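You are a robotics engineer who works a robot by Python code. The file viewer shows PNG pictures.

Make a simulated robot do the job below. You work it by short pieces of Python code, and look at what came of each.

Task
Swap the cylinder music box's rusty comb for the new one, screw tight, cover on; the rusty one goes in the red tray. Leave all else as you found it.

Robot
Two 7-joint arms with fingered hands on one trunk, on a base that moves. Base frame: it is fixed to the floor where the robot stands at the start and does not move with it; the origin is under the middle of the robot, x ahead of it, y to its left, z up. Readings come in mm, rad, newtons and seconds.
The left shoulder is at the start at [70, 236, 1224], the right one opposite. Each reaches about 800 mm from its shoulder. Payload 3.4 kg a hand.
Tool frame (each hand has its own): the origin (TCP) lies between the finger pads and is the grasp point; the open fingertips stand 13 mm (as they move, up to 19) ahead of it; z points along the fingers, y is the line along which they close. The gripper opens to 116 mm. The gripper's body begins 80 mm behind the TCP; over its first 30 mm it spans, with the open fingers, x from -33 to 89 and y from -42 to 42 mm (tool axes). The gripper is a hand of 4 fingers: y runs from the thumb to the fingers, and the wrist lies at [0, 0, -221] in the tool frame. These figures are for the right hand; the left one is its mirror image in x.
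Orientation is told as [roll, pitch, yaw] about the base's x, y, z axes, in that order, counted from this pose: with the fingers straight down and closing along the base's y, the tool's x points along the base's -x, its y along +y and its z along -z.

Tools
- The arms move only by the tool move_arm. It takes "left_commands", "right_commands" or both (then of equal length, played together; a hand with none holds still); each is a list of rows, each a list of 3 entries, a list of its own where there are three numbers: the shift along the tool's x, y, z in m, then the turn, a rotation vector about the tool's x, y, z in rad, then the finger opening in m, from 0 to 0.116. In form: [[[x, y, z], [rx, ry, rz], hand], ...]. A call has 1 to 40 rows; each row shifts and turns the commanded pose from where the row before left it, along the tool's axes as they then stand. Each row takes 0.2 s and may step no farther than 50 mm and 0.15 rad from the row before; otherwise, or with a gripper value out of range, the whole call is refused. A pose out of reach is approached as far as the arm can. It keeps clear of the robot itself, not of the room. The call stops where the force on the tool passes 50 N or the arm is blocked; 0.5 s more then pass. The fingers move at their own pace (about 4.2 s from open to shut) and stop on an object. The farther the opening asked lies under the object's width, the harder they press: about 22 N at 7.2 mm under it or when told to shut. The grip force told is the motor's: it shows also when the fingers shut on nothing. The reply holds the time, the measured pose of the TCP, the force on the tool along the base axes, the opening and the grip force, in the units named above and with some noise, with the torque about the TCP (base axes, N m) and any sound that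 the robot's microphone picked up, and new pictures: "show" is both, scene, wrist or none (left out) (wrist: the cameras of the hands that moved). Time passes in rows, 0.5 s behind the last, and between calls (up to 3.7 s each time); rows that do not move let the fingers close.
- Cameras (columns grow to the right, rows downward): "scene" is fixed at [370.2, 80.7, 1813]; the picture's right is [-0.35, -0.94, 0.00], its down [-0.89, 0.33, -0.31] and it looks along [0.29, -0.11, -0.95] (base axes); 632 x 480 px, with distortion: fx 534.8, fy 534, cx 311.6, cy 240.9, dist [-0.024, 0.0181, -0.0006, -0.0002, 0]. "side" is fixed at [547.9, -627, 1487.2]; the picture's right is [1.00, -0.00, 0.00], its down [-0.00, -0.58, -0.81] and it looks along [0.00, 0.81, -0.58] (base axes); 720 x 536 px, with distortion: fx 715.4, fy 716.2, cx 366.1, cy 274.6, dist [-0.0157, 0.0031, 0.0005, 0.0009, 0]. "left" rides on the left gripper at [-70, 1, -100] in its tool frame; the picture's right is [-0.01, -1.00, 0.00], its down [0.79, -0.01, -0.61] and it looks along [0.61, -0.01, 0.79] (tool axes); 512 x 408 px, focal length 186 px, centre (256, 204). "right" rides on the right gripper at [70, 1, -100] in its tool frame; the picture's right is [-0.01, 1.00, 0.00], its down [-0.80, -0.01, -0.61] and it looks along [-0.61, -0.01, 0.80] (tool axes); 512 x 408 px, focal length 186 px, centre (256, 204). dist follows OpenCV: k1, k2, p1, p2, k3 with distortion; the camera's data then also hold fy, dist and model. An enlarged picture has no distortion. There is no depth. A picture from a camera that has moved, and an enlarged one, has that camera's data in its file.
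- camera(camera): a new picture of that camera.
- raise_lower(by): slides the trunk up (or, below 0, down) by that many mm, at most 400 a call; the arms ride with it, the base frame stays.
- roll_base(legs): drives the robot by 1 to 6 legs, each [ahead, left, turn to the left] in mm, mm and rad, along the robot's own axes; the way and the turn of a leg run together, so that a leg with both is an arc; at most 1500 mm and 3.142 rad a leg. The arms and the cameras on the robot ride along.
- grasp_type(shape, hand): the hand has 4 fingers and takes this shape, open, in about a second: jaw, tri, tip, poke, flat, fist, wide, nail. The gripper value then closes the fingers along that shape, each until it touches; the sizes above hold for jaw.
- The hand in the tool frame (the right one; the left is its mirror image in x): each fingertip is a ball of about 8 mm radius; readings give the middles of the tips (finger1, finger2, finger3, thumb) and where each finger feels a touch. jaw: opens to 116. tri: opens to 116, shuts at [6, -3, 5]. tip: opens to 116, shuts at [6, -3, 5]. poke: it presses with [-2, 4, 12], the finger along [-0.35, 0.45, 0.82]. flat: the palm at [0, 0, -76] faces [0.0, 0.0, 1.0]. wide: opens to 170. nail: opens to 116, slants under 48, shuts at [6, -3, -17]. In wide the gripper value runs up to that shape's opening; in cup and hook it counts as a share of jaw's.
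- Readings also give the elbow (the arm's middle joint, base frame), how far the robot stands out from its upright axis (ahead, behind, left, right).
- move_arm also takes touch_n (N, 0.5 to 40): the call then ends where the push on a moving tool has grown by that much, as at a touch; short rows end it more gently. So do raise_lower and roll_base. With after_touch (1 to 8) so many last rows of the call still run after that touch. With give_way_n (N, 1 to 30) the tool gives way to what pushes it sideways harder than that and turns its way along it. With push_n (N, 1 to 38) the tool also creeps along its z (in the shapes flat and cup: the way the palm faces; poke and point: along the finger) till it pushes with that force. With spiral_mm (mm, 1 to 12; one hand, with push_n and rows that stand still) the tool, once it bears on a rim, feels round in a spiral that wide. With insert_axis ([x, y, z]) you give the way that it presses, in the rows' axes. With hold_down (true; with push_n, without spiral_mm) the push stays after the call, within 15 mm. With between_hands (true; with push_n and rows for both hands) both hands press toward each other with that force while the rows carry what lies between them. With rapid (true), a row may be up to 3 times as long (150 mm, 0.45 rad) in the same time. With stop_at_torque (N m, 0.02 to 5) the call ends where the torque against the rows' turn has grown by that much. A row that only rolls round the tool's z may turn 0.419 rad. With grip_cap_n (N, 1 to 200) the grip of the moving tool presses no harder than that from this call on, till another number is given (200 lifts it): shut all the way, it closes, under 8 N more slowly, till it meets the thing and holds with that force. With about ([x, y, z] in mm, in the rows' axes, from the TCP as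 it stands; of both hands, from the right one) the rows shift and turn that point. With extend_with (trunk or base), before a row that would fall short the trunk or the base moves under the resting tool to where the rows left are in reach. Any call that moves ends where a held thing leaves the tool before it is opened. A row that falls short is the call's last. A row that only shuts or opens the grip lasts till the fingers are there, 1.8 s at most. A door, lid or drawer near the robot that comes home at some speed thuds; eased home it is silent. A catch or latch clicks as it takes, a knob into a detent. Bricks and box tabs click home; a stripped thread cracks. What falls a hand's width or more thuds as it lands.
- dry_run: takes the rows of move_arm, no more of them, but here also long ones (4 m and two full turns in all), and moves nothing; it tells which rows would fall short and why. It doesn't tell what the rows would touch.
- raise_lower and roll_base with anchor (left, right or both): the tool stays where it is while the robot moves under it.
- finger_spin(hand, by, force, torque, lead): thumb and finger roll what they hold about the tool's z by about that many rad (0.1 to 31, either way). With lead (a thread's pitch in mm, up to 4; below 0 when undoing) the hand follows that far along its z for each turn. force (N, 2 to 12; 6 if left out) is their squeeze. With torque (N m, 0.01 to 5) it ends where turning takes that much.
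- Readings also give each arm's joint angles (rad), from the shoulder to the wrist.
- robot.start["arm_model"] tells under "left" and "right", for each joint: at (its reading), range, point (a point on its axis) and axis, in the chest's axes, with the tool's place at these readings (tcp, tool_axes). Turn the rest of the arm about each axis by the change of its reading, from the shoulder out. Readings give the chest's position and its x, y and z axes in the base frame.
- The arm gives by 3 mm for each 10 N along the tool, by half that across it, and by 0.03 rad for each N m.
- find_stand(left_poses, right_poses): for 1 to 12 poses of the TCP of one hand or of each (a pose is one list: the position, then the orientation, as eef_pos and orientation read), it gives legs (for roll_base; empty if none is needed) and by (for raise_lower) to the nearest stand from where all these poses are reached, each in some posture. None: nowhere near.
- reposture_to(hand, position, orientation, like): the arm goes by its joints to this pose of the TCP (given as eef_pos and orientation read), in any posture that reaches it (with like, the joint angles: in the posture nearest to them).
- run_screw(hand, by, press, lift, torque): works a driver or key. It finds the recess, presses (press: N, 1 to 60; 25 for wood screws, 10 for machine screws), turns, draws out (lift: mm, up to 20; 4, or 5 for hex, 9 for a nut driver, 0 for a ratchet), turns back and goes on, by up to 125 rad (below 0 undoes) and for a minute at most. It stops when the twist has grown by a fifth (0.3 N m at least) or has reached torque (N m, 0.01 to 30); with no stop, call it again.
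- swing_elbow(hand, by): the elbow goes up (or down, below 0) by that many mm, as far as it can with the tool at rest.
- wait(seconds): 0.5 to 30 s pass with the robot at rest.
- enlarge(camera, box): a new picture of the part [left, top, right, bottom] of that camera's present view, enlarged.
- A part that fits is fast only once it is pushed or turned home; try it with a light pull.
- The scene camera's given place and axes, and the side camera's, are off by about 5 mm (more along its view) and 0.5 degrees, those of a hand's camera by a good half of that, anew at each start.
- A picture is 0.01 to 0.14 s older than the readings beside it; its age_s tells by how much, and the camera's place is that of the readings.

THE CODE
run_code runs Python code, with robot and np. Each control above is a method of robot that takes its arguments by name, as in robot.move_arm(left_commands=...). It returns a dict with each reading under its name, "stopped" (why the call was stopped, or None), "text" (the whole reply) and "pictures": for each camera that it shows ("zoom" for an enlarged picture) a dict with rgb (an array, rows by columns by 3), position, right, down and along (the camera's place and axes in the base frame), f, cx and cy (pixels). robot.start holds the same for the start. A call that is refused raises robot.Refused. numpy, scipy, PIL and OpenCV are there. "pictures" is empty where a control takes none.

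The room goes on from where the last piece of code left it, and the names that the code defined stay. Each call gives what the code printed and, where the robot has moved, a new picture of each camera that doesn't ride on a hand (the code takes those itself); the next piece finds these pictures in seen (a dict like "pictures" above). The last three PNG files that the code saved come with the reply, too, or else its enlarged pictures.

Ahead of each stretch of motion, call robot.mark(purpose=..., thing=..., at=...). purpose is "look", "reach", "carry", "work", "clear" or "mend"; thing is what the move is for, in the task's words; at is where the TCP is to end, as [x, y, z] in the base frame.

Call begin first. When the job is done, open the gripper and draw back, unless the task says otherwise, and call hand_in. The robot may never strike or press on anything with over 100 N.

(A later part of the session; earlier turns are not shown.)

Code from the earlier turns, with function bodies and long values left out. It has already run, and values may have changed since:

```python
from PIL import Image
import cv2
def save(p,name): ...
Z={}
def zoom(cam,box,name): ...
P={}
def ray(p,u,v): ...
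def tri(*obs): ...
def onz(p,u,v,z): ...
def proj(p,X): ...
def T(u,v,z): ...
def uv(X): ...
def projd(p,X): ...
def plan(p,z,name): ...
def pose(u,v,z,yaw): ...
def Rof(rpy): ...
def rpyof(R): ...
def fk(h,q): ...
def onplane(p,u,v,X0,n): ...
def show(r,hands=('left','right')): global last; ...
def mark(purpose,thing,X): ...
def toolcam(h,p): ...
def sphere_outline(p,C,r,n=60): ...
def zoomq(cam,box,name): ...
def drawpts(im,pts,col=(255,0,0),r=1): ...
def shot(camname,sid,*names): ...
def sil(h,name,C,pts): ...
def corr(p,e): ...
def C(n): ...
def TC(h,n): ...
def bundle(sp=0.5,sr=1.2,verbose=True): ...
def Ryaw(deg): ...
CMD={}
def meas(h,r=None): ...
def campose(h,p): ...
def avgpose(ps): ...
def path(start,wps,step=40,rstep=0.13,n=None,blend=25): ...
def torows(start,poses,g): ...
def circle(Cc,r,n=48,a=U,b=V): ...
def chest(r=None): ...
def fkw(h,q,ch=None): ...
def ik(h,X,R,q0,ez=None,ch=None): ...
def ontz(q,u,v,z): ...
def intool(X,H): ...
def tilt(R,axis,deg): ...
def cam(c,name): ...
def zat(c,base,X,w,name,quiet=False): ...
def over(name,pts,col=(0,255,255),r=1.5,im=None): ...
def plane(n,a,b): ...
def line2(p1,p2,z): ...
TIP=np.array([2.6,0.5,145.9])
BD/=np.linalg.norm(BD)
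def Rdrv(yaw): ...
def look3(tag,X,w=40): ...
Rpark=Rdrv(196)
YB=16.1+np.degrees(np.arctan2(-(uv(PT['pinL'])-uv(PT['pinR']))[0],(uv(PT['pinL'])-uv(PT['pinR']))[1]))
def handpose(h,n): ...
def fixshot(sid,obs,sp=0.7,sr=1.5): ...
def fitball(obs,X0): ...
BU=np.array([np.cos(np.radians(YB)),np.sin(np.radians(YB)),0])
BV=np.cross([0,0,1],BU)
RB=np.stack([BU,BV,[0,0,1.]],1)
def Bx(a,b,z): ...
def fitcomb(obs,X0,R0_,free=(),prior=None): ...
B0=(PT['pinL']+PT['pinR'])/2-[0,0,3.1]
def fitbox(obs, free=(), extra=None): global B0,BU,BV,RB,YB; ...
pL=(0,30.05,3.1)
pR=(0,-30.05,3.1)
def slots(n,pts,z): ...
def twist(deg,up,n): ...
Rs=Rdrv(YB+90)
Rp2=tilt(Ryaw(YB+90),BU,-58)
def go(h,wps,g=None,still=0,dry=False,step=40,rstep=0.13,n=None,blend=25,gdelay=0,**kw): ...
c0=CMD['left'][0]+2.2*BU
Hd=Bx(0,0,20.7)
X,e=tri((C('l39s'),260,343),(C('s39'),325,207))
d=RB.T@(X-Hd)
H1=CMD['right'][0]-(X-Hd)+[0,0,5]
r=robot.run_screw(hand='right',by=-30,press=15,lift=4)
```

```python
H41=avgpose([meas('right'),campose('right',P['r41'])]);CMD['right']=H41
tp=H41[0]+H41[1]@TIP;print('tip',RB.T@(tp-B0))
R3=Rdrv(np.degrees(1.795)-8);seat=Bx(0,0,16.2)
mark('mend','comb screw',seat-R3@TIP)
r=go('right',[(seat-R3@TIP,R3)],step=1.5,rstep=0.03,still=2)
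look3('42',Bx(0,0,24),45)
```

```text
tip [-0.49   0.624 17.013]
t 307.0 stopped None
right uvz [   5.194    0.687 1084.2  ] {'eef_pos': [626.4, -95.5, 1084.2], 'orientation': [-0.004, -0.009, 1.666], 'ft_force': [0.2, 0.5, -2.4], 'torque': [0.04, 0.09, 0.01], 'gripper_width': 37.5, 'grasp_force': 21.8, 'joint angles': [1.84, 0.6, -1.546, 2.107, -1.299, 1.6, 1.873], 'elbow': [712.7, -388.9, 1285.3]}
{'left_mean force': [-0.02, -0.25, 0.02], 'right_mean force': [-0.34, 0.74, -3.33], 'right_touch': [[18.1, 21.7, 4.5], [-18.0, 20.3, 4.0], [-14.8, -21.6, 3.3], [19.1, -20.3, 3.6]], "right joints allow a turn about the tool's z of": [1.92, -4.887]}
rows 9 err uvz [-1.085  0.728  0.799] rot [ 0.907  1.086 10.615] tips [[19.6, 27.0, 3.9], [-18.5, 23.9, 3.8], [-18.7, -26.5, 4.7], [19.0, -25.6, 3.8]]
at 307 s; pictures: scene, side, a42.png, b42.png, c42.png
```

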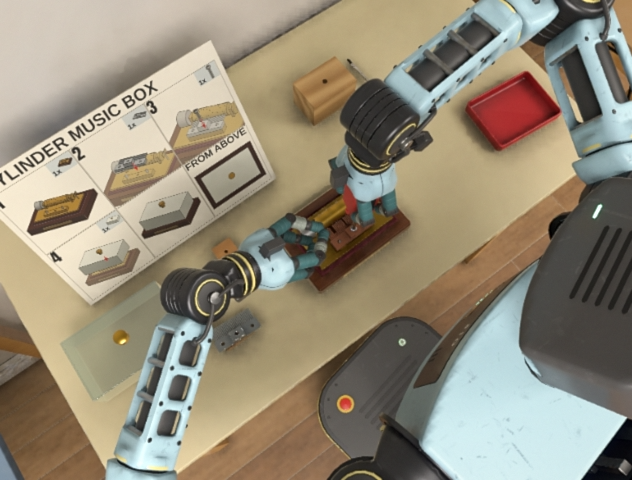

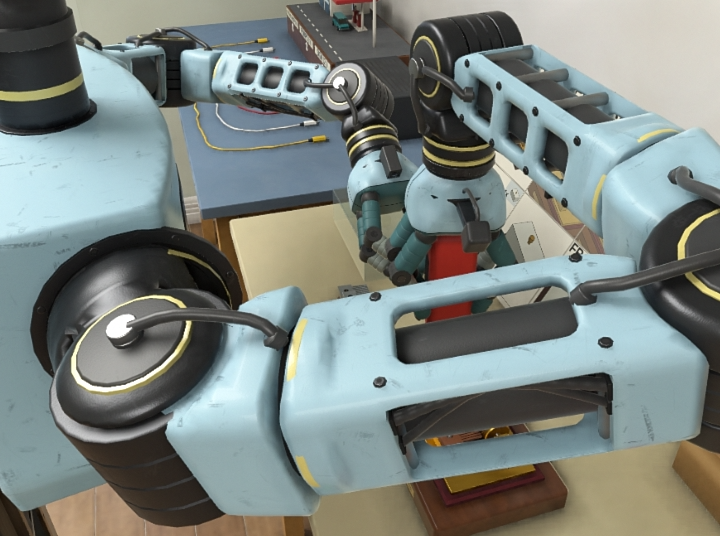

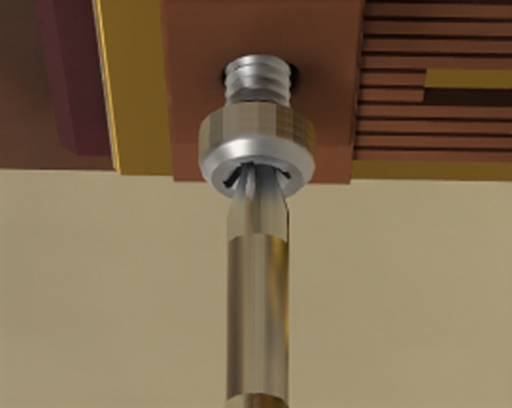

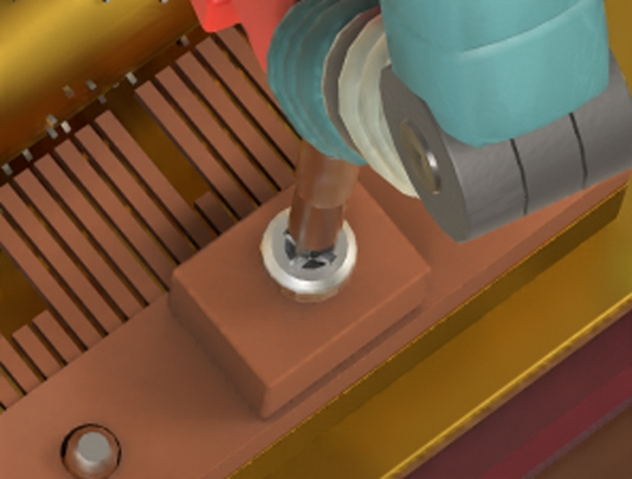

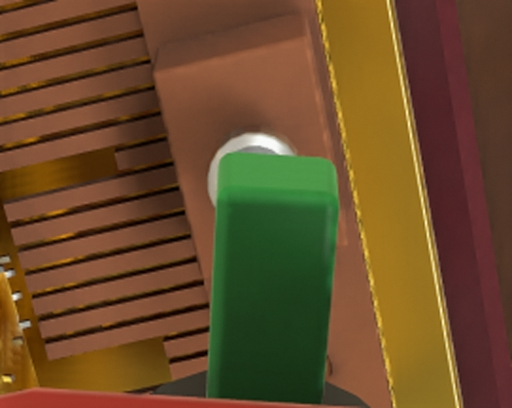

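```python
def dturn(deg,push=4,lim=0.15,stepr=0.12):
    # deg>0 : counter-clockwise seen from above
    n=int(np.ceil(abs(np.radians(deg))/stepr))+1
    w=np.minimum(np.minimum(np.arange(n)+1,n-np.arange(n))/2,1);w=w/w.sum()
    kw=dict(push_n=push) if push else {}
    r=robot.move_arm(right_commands=[[[0,0,0],[float(x) for x in -BD*a*np.radians(deg)],0.0] for a in w],about=[float(x) for x in TIP],stop_at_torque=lim,**kw);show(r,['right']);return r
mark('work','comb screw',CMD['right'][0])
r=dturn(-65)
look3('43',Bx(0,0,24),45)
```

```text
t 309.8 stopped None
right uvz [   6.627   -2.641 1084.3  ] {'eef_pos': [628.7, -98.3, 1084.3], 'orientation': [0.003, -0.013, 0.532], 'ft_force': [-1.1, 0.4, -0.1], 'torque': [0.16, -0.02, -0.01], 'gripper_width': 37.5, 'grasp_force': 22.2, 'joint angles': [1.913, 0.606, -1.618, 2.114, -1.267, 1.55, 2.99], 'elbow': [713.1, -393.6, 1302.6]}
{'right_touch': [[17.5, 22.3, 3.7], [-18.1, 20.0, 4.8], [-14.8, -22.2, 3.7], [18.9, -19.6, 3.6]], "right joints allow a turn about the tool's z of": [0.0, -5.934]}
at 310 s; pictures: scene, side, a43.png, b43.png, c43.png
```

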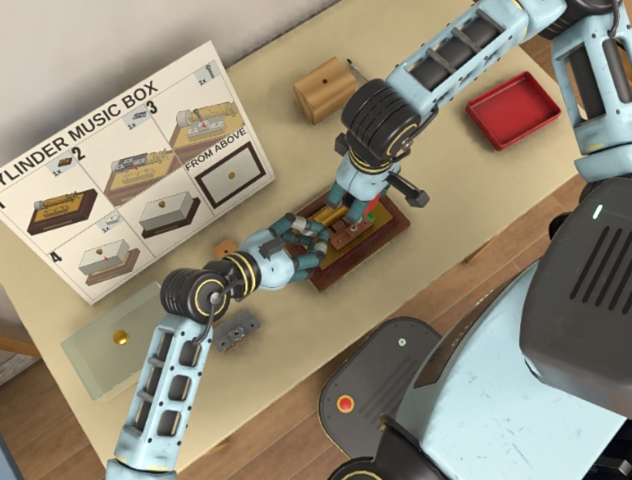

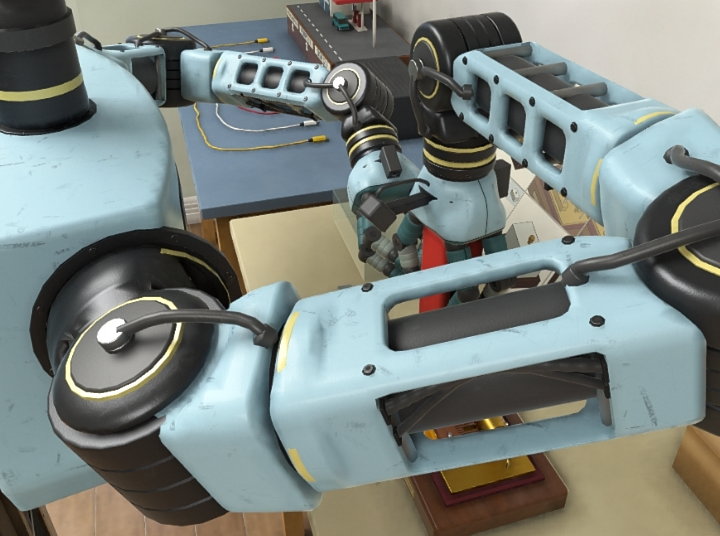

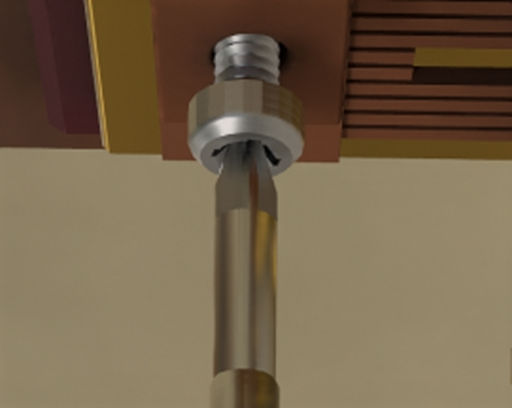

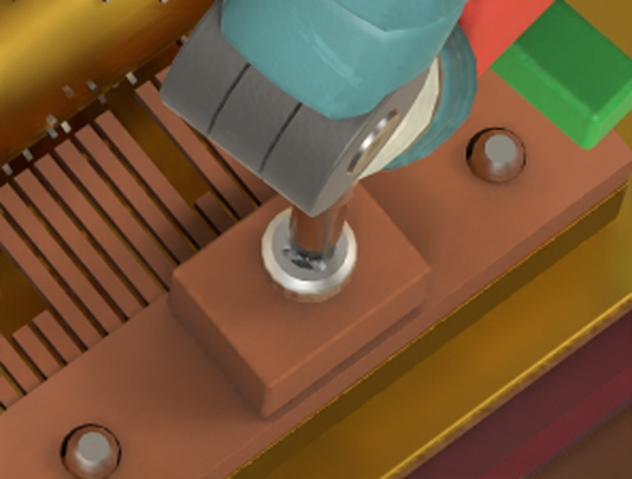

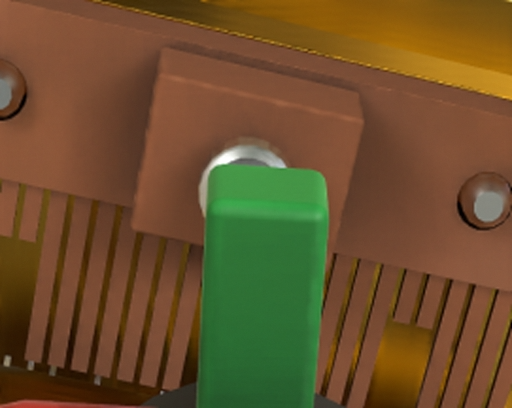

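```python
r=dturn(170,push=3,lim=0.12,stepr=0.09)
look3('44',Bx(0,0,24),45)
```

```text
t 317.1 stopped None
right uvz [   4.499   -2.443 1085.1  ] {'eef_pos': [626.6, -98.7, 1085.1], 'orientation': [-0.005, -0.008, -2.784], 'ft_force': [-0.5, 0.6, -1.8], 'torque': [0.04, 0.03, -0.01], 'gripper_width': 37.5, 'grasp_force': 22.1, 'joint angles': [1.67, 0.592, -1.386, 2.108, -1.37, 1.728, 0.066], 'elbow': [718.6, -385.0, 1254.4]}
{'right_touch': [[18.2, 21.2, 4.1], [-18.1, 18.7, 4.3], [-15.0, -21.8, 4.2], [18.7, -20.2, 4.1]], "right joints allow a turn about the tool's z of": [2.967, -2.967]}
at 317 s; pictures: scene, side, a44.png, b44.png, c44.png
```

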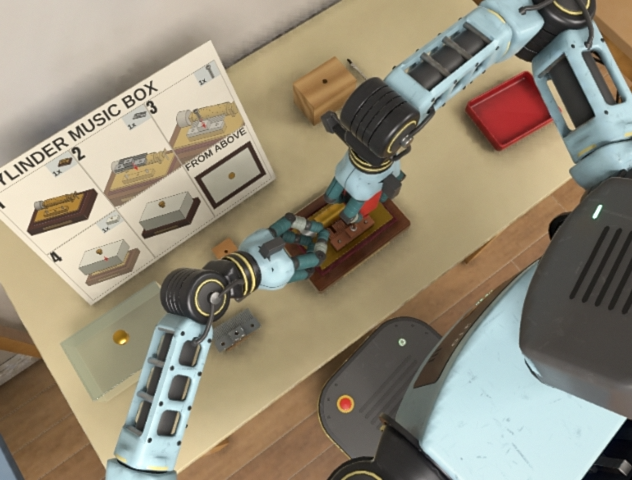

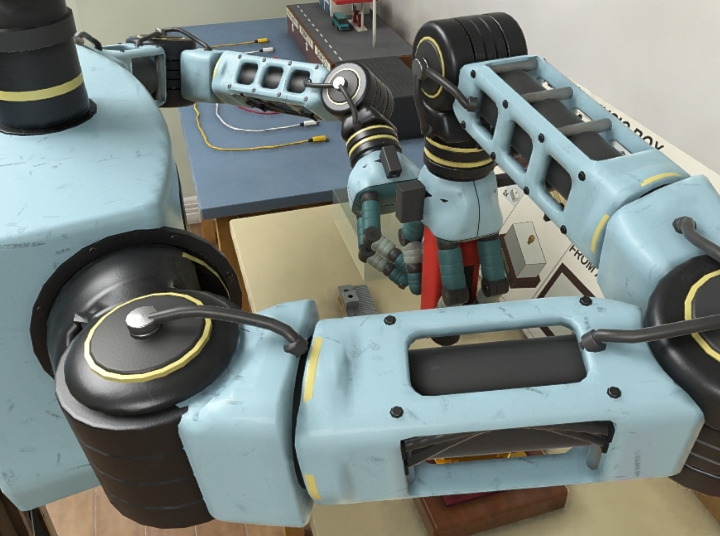

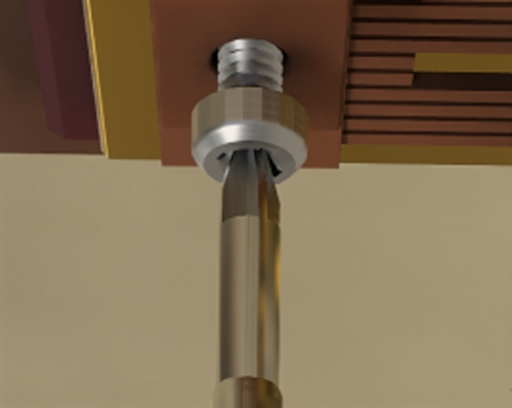

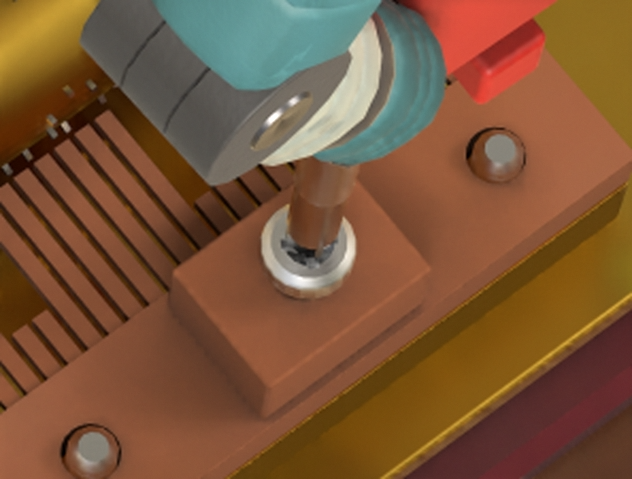

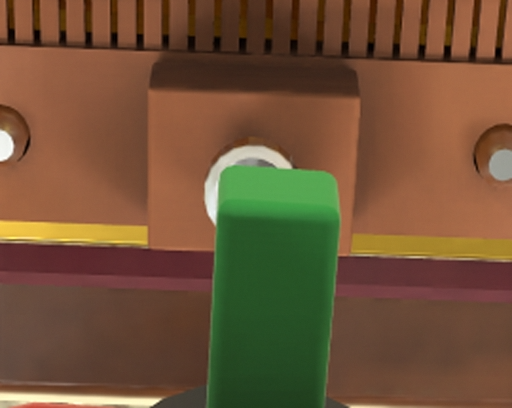

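```python
CMD['right']=avgpose([meas('right'),campose('right',P['r44'])]);c0,R4=CMD['right']
r=go('right',[(c0+1.4*BU,R4)],step=0.7,still=2)
look3('45',Bx(0,0,24),45)
```

```text
t 318.4 stopped None
right uvz [   5.72   -2.9  1084.9 ] {'eef_pos': [627.9, -98.8, 1084.9], 'orientation': [-0.008, -0.01, -2.784], 'ft_force': [-1.3, 0.1, -1.4], 'torque': [0.05, 0.13, 0.02], 'gripper_width': 37.8, 'grasp_force': 22.1, 'joint angles': [1.669, 0.595, -1.386, 2.105, -1.37, 1.726, 0.059], 'elbow': [719.7, -385.8, 1250.1]}
{'left_mean force': [-0.1, -0.08, -0.22], 'right_mean force': [-0.72, 0.76, -1.86], 'right_touch': [[17.7, 21.8, 4.4], [-17.8, 19.9, 4.0], [-14.5, -22.3, 3.9], [17.8, -19.7, 3.6]], "right joints allow a turn about the tool's z of": [2.967, -2.967]}
rows 6 err uvz [ 0.179 -0.667  0.299] rot [1.534 3.227 0.051] tips [[19.6, 27.0, 3.9], [-18.5, 23.9, 3.8], [-18.7, -26.5, 4.7], [19.1, -25.6, 4.2]]
at 318 s; pictures: scene, side, a45.png, b45.png, c45.png
```

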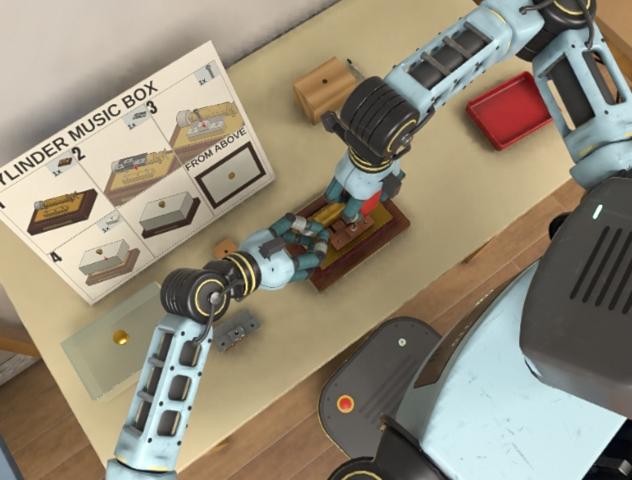

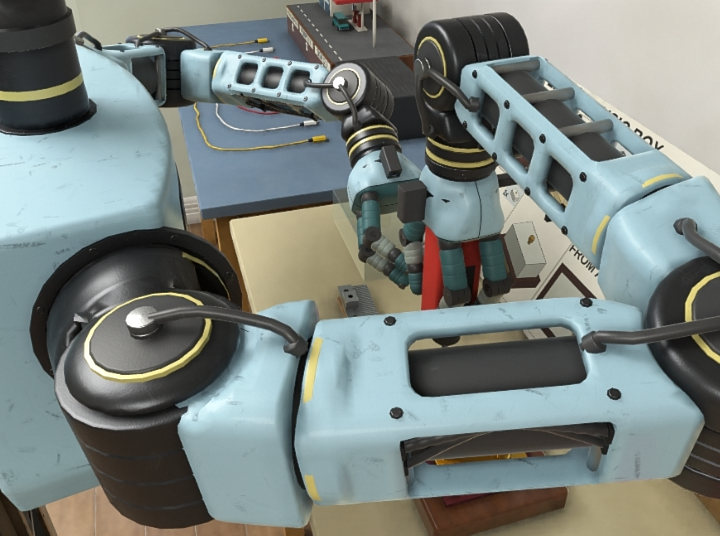

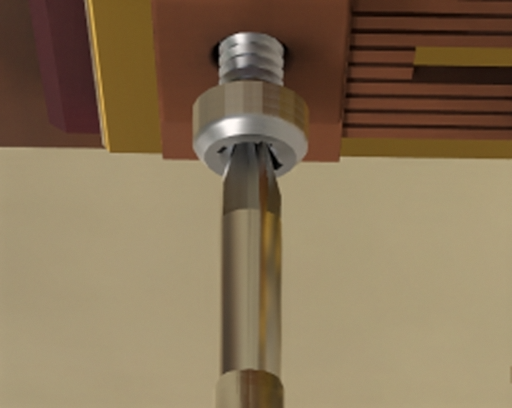

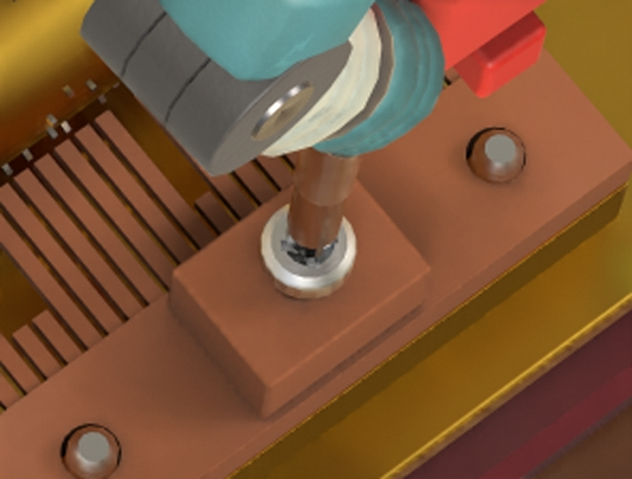

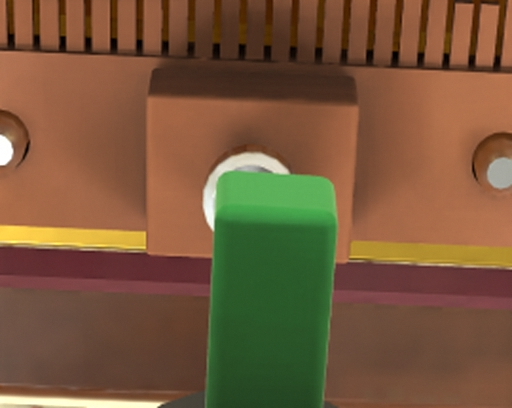

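```python
ims=[]
ref=Z['l40s']['rgb']
for t in ('40','41','42','43','44','45'):
    im=Z['l'+t+'s']['rgb'];tpl=ref[40:190,340:500];m=cv2.matchTemplate(im,tpl,cv2.TM_CCOEFF_NORMED);_,_,_,(x,y)=cv2.minMaxLoc(m);dx,dy=x-340,y-40;print(t,dx,dy)
    a=cv2.warpAffine(im,np.float32([[3,0,-3*(185+dx)],[0,3,-3*(45+dy)]]),(420,570),flags=cv2.INTER_CUBIC);cv2.putText(a,t,(5,25),0,.8,(255,255,255),2);ims.append(a)
Image.fromarray(np.vstack([np.hstack(ims[:3]),np.hstack(ims[3:])])).save('o.png')
ims=[cv2.resize(Z['s'+t]['rgb'][190:315,248:373],None,fx=3.3,fy=3.3,interpolation=cv2.INTER_CUBIC) for t in ('40','41','42','43','44','45')]
Image.fromarray(np.vstack([np.hstack(ims[:3]),np.hstack(ims[3:])])).save('o2.png')
```

```text
40 0 0
41 -1 -3
42 1 -1
43 -10 -22
44 -10 -17
45 -9 -23
at 318 s; pictures: o.png, o2.png
```

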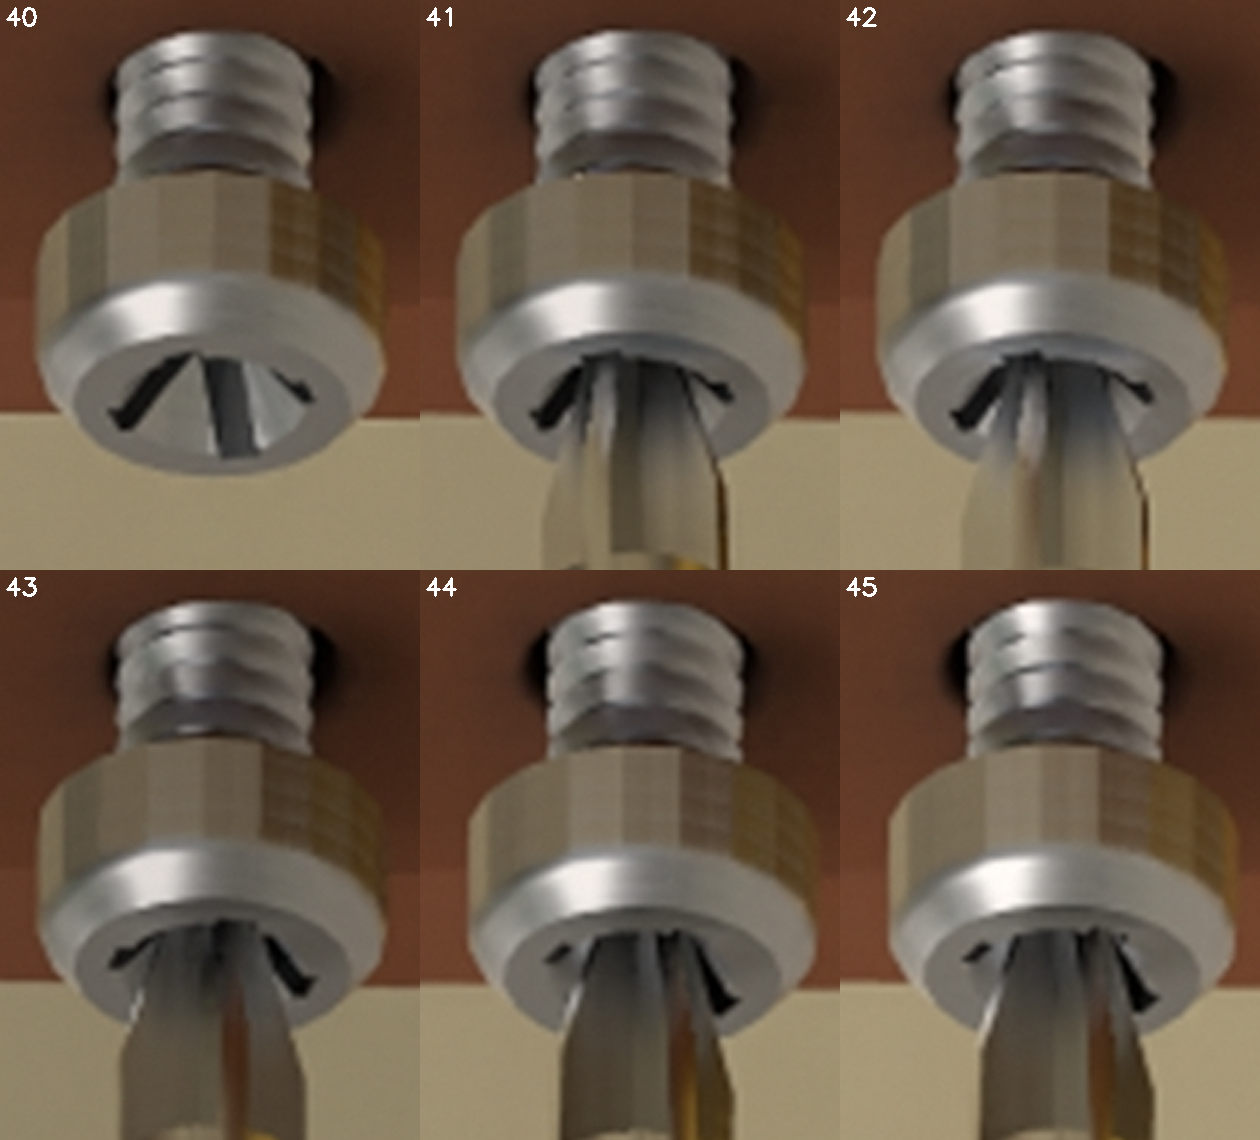

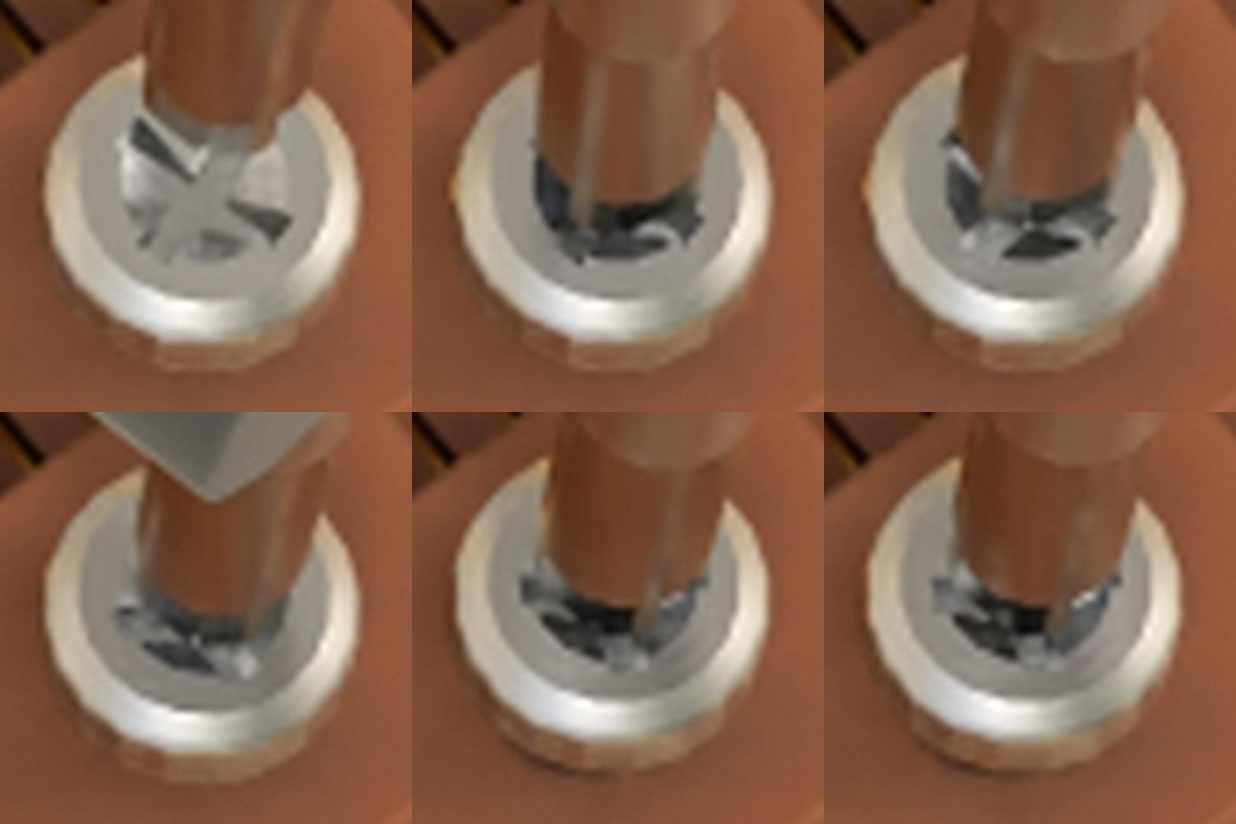

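```python
R4=CMD['right'][1]
d=R4.T@(-1.3*BU+0.3*BV)/1000
rows=[[[float(x) for x in d/2],[0,0,-0.002],0.0]]*2+[[[0,0,0],[0,0,-0.002],0.0]]*10
r=robot.move_arm(right_commands=rows,push_n=14,stop_at_torque=0.25);show(r,['right'])
look3('46',Bx(0,0,24),45)
```

```text
t 321.0 stopped None
right uvz [   4.527   -2.347 1085.1  ] {'eef_pos': [626.6, -98.6, 1085.1], 'orientation': [-0.007, -0.005, -2.771], 'ft_force': [-0.2, -0.5, 11.4], 'torque': [-0.05, 0.04, 0.01], 'gripper_width': 37.8, 'grasp_force': 21.6, 'joint angles': [1.665, 0.593, -1.386, 2.105, -1.375, 1.726, 0.045], 'elbow': [721.1, -385.7, 1249.6]}
{'right_touch': [[17.5, 21.1, 3.6], [-17.8, 19.9, 3.3], [-15.2, -22.1, 3.6], [19.5, -20.0, 3.0]], "right joints allow a turn about the tool's z of": [2.967, -2.967]}
at 324 s; pictures: scene, side, a46.png, b46.png, c46.png
```

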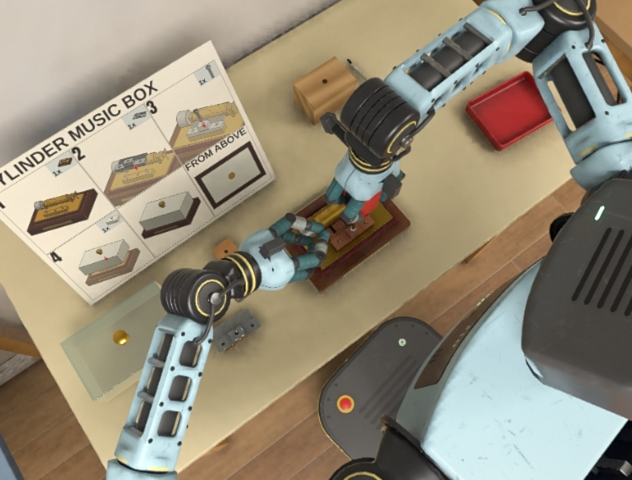

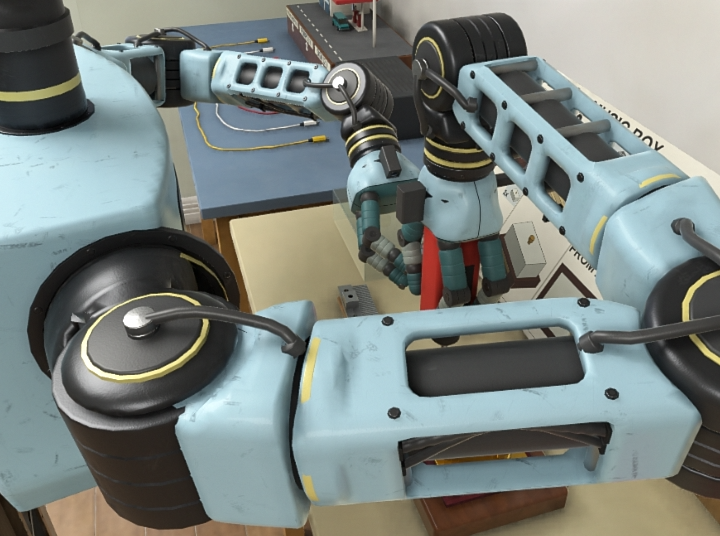

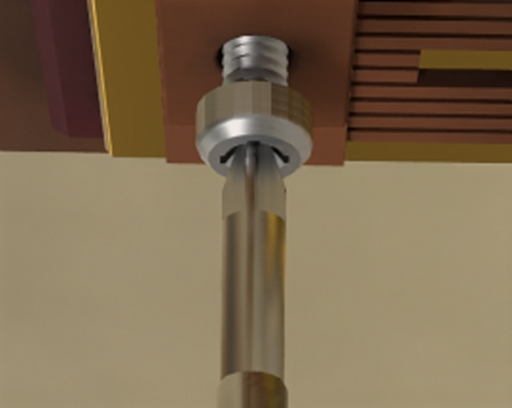

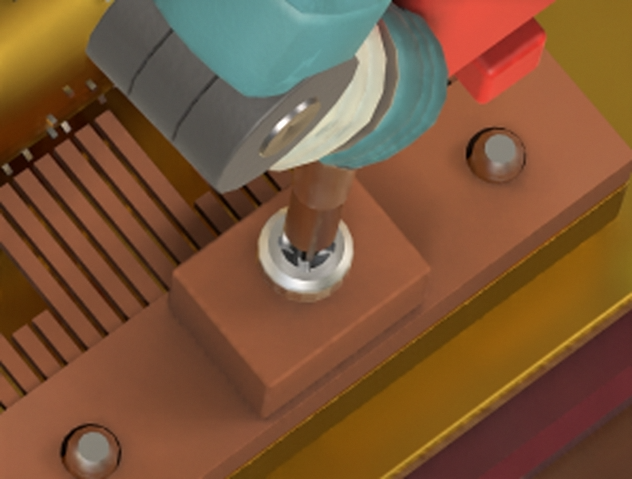

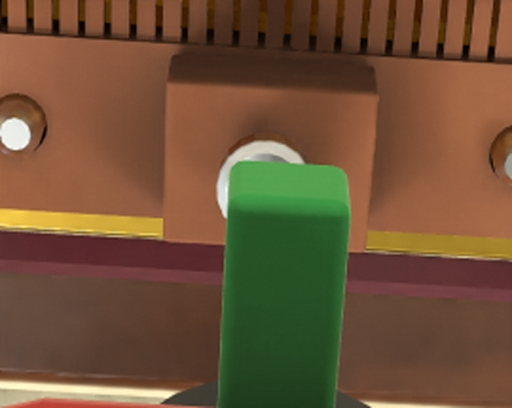

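```python
CMD['right']=avgpose([meas('right'),campose('right',P['r46'])]);c0,R4=CMD['right']
mark('clear','comb screw',c0+[0,0,11])
r=go('right',[(c0+[0,0,12],R4)],step=2)
look3('47',Bx(0,0,24),45)
```

```text
t 326.3 stopped None
right uvz [   4.994   -2.17  1090.1  ] {'eef_pos': [627.0, -98.3, 1090.1], 'orientation': [-0.004, -0.008, -2.768], 'ft_force': [0.0, 0.6, -2.9], 'torque': [0.01, 0.0, 0.02], 'gripper_width': 37.8, 'grasp_force': 21.5, 'joint angles': [1.677, 0.588, -1.374, 2.1, -1.358, 1.738, 0.047], 'elbow': [720.5, -383.3, 1255.3]}
{'right_touch': [[18.2, 21.7, 3.9], [-18.3, 19.9, 4.7], [-15.0, -22.2, 4.4], [19.6, -19.5, 4.9]], "right joints allow a turn about the tool's z of": [2.967, -2.967]}
rows 8 err uvz [ 0.225  0.586 -6.452] rot [-4.158  0.522  1.843] tips [[19.6, 27.0, 3.9], [-18.5, 23.9, 3.8], [-18.7, -26.5, 4.7], [18.5, -25.2, 4.2]]
at 326 s; pictures: scene, side, a47.png, b47.png, c47.png
```

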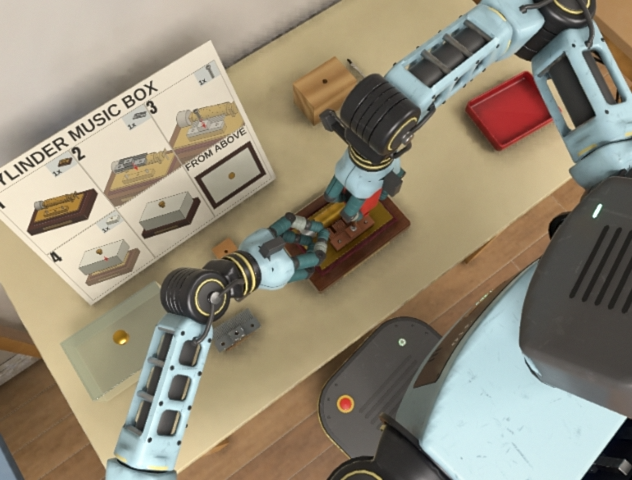

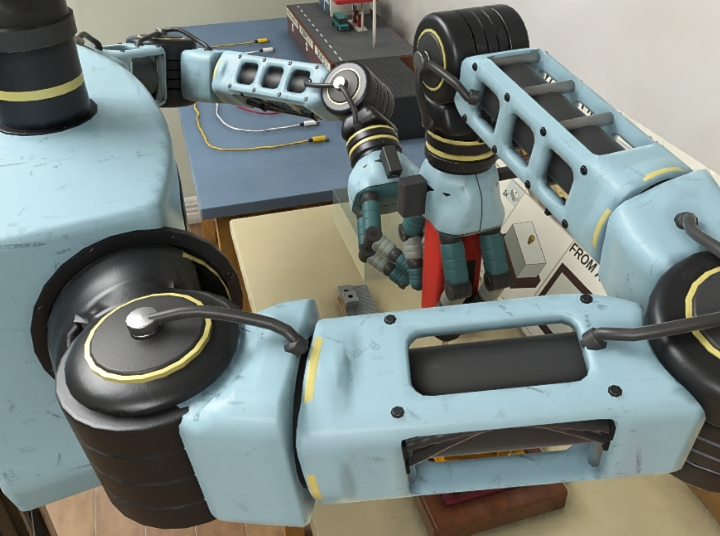

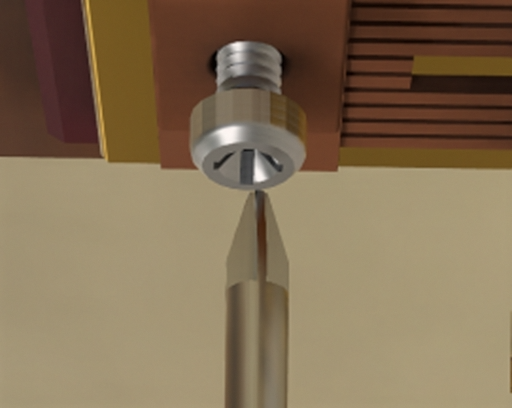

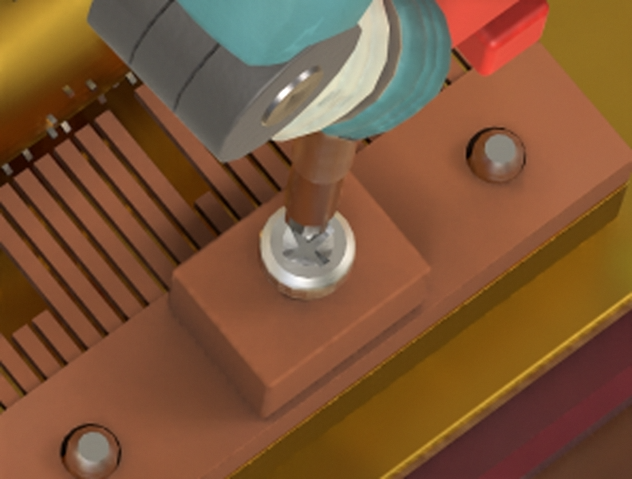

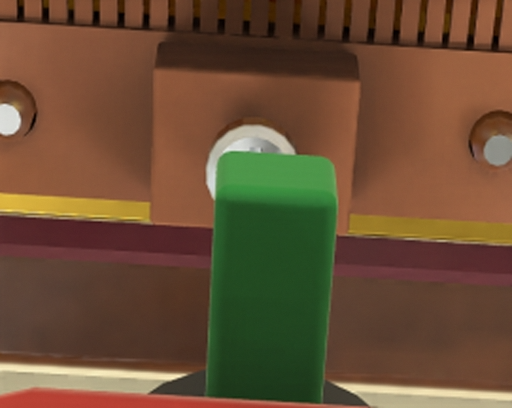

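```python
CMD['right']=avgpose([meas('right'),campose('right',P['r47'])]);c0,R4=CMD['right']
Ppark=T(45,-230,1112)
mark('clear','electric driver',Ppark)
r=go('right',[(c0+[0,0,24],R4),(Ppark,Rpark)],blend=5)
Rt=Ryaw(YB+90);PIN2=np.array([-18.6,-1.4,5.]);Ht=Bx(0.3,0,19.2)
CMD['left']=avgpose([meas('left'),campose('left',P['l47'])])
mark('reach','comb screw',Ht-Rt@PIN2)
wp=[(Ht+[0,0,30]-Rt@PIN2,Rt),(Ht+[0,0,7]-Rt@PIN2,Rt)]
if go('left',wp,dry=True,blend=7): r=go('left',wp,g=23,blend=7)
cam('left','l48');zat('left','l48',Bx(0,3,10),135,'l48z');zat('side','D0',Bx(0,0,5),90,'d48')
```

```text
t 329.2 stopped None
right uvz [  45.682 -230.821 1111.5  ] {'eef_pos': [729.5, -306.7, 1111.5], 'orientation': [-0.007, -0.008, -2.858], 'ft_force': [0.7, 0.1, -2.8], 'torque': [0.02, 0.01, 0.02], 'gripper_width': 37.8, 'grasp_force': 21.8, 'joint angles': [1.595, 1.393, -1.199, 2.218, -1.311, 1.878, -0.532], 'elbow': [631.4, -581.7, 1237.0]}
{'right_touch': [[18.2, 21.7, 3.3], [-17.8, 18.8, 4.0], [-15.0, -22.2, 4.6], [18.7, -19.6, 2.8]], "right joints allow a turn about the tool's z of": [3.491, -2.443]}
rows 9 err uvz [ 0.682 -0.821 -0.5  ] rot [1.921 0.556 4.304] tips [[19.6, 27.0, 3.9], [-18.5, 23.9, 3.8], [-18.7, -26.5, 4.7], [19.6, -23.9, 3.6]]
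10 every row is in reach
left fingertips at the last pose, as now bent (base frame): [[622.0, -99.0, 949.0], [632.0, -136.0, 949.0], [644.0, -132.0, 949.0], [635.0, -95.0, 949.0]]
t 331.9 stopped None
left uvz [  5.398 -20.605 952.4  ] {'eef_pos': [632.5, -115.9, 952.4], 'orientation': [0.0, 0.002, 1.874], 'ft_force': [0.2, -1.0, 0.8], 'torque': [0.02, 0.02, -0.02], 'gripper_width': 22.8, 'grasp_force': 0.1, 'joint angles': [1.492, 0.052, -1.651, 1.703, -1.662, 1.496, 1.508], 'elbow': [496.4, 156.0, 1200.3]}
{'right_touch': [[18.2, 22.5, 4.2], [-17.9, 17.9, 3.5], [-13.9, -22.4, 4.1], [18.1, -20.3, 2.5]], "left joints allow a turn about the tool's z of": [4.363, -1.571]}
rows 10 err uvz [-0.122 -0.495 -0.084] rot [-1.909 -0.596  0.989] tips [[-19.6, 20.6, 4.5], [19.1, 19.9, 5.4], [19.2, -19.8, 4.8], [-18.4, -19.6, 4.8]]
at 332 s; pictures: scene, side, l48.png, l48z.png, d48.png
```

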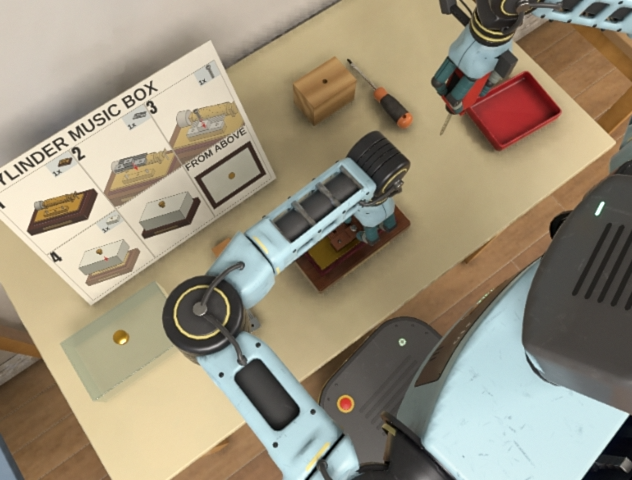

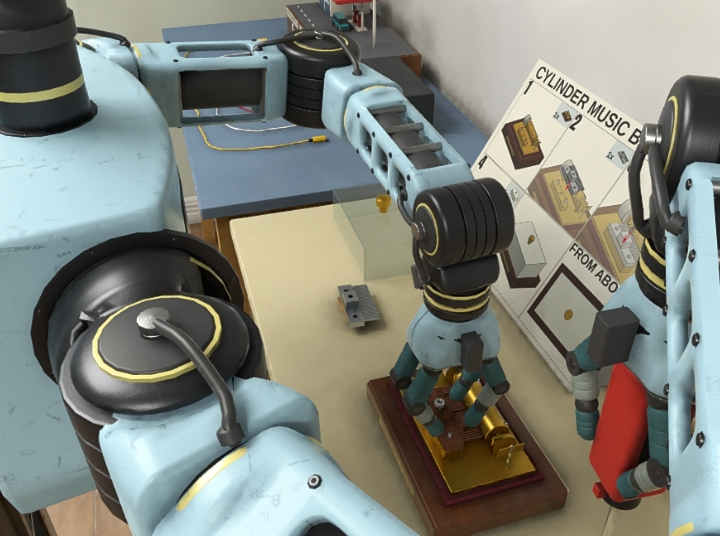

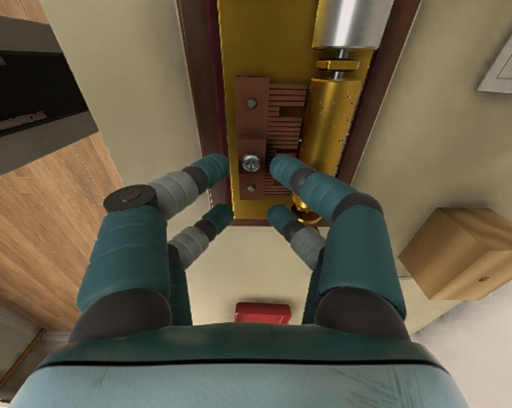

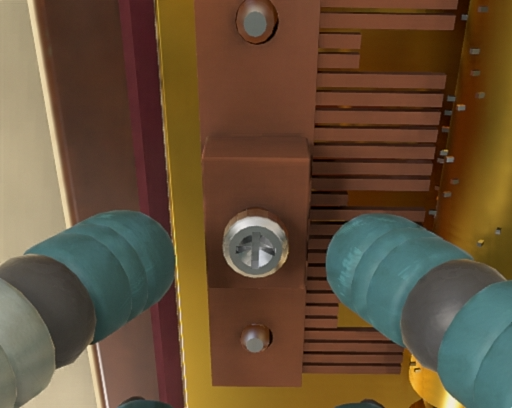

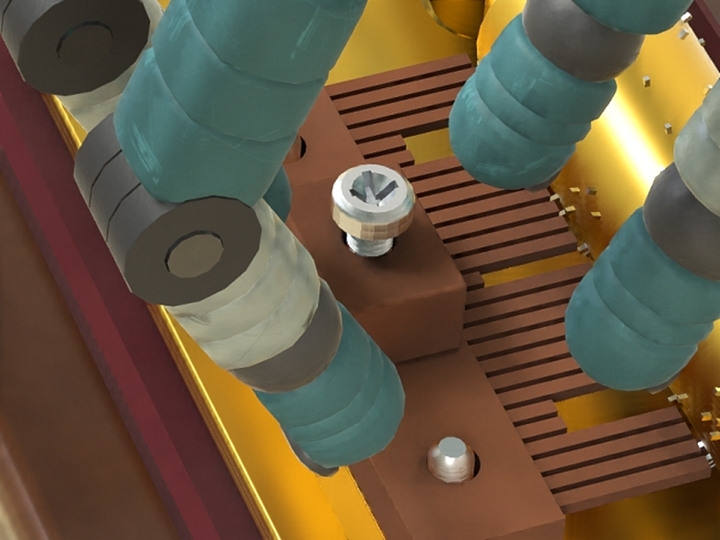

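```python
print(fixshot('l48',[('l48z',Bx(*pL),255,24.5),('l48z',Bx(*pR),255,345)]))
Hd,e=tri((C('l48z'),255.5,250),(C('d48'),373.5,188));print('head',RB.T@(Hd-B0),e)
HL=handpose('left','l48');pin=HL[0]+HL[1]@PIN2;print('pinch',RB.T@(pin-B0),rpyof(HL[1]))
Ht=np.array([Hd[0],Hd[1],B0[2]+18.9]);CMD['left']=(HL[0],Rt)
r=go('left',[(HL[0]+Ht-pin,Rt)],step=3)
cam('left','l49');zat('left','l49',Bx(0,3,10),135,'l49z');zat('side','D0',Bx(0,0,5),90,'d49')
```

```text
(array([ 0.078, -0.029, -1.231, -0.054, -0.012,  0.065]), array([ 0.105, -0.856, -0.103,  1.129]))
head [ 0.445  0.029 20.701] [0.0, 0.0]
pinch [ 1.319  0.069 25.875] [0.002 0.002 1.873]
t 333.7 stopped None
left uvz [  6.442 -20.594 945.2  ] {'eef_pos': [633.5, -115.6, 945.2], 'orientation': [0.0, 0.002, 1.874], 'ft_force': [-0.6, 0.1, 0.0], 'torque': [0.03, 0.02, -0.03], 'gripper_width': 22.8, 'grasp_force': 0.0, 'joint angles': [1.482, 0.051, -1.662, 1.702, -1.674, 1.485, 1.508], 'elbow': [491.7, 153.7, 1195.0]}
{'right_touch': [[18.2, 21.9, 3.9], [-17.5, 18.8, 4.1], [-14.8, -21.7, 4.3], [19.3, -19.7, 3.1]], "left joints allow a turn about the tool's z of": [4.363, -1.745]}
rows 4 err uvz [ 0.764 -0.526 -0.024] rot [-1.909 -0.596  0.989] tips [[-19.6, 20.6, 4.5], [19.1, 19.9, 5.4], [19.2, -19.8, 4.8], [-18.4, -19.6, 4.8]]
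at 334 s; pictures: scene, side, l49.png, l49z.png, d49.png
```

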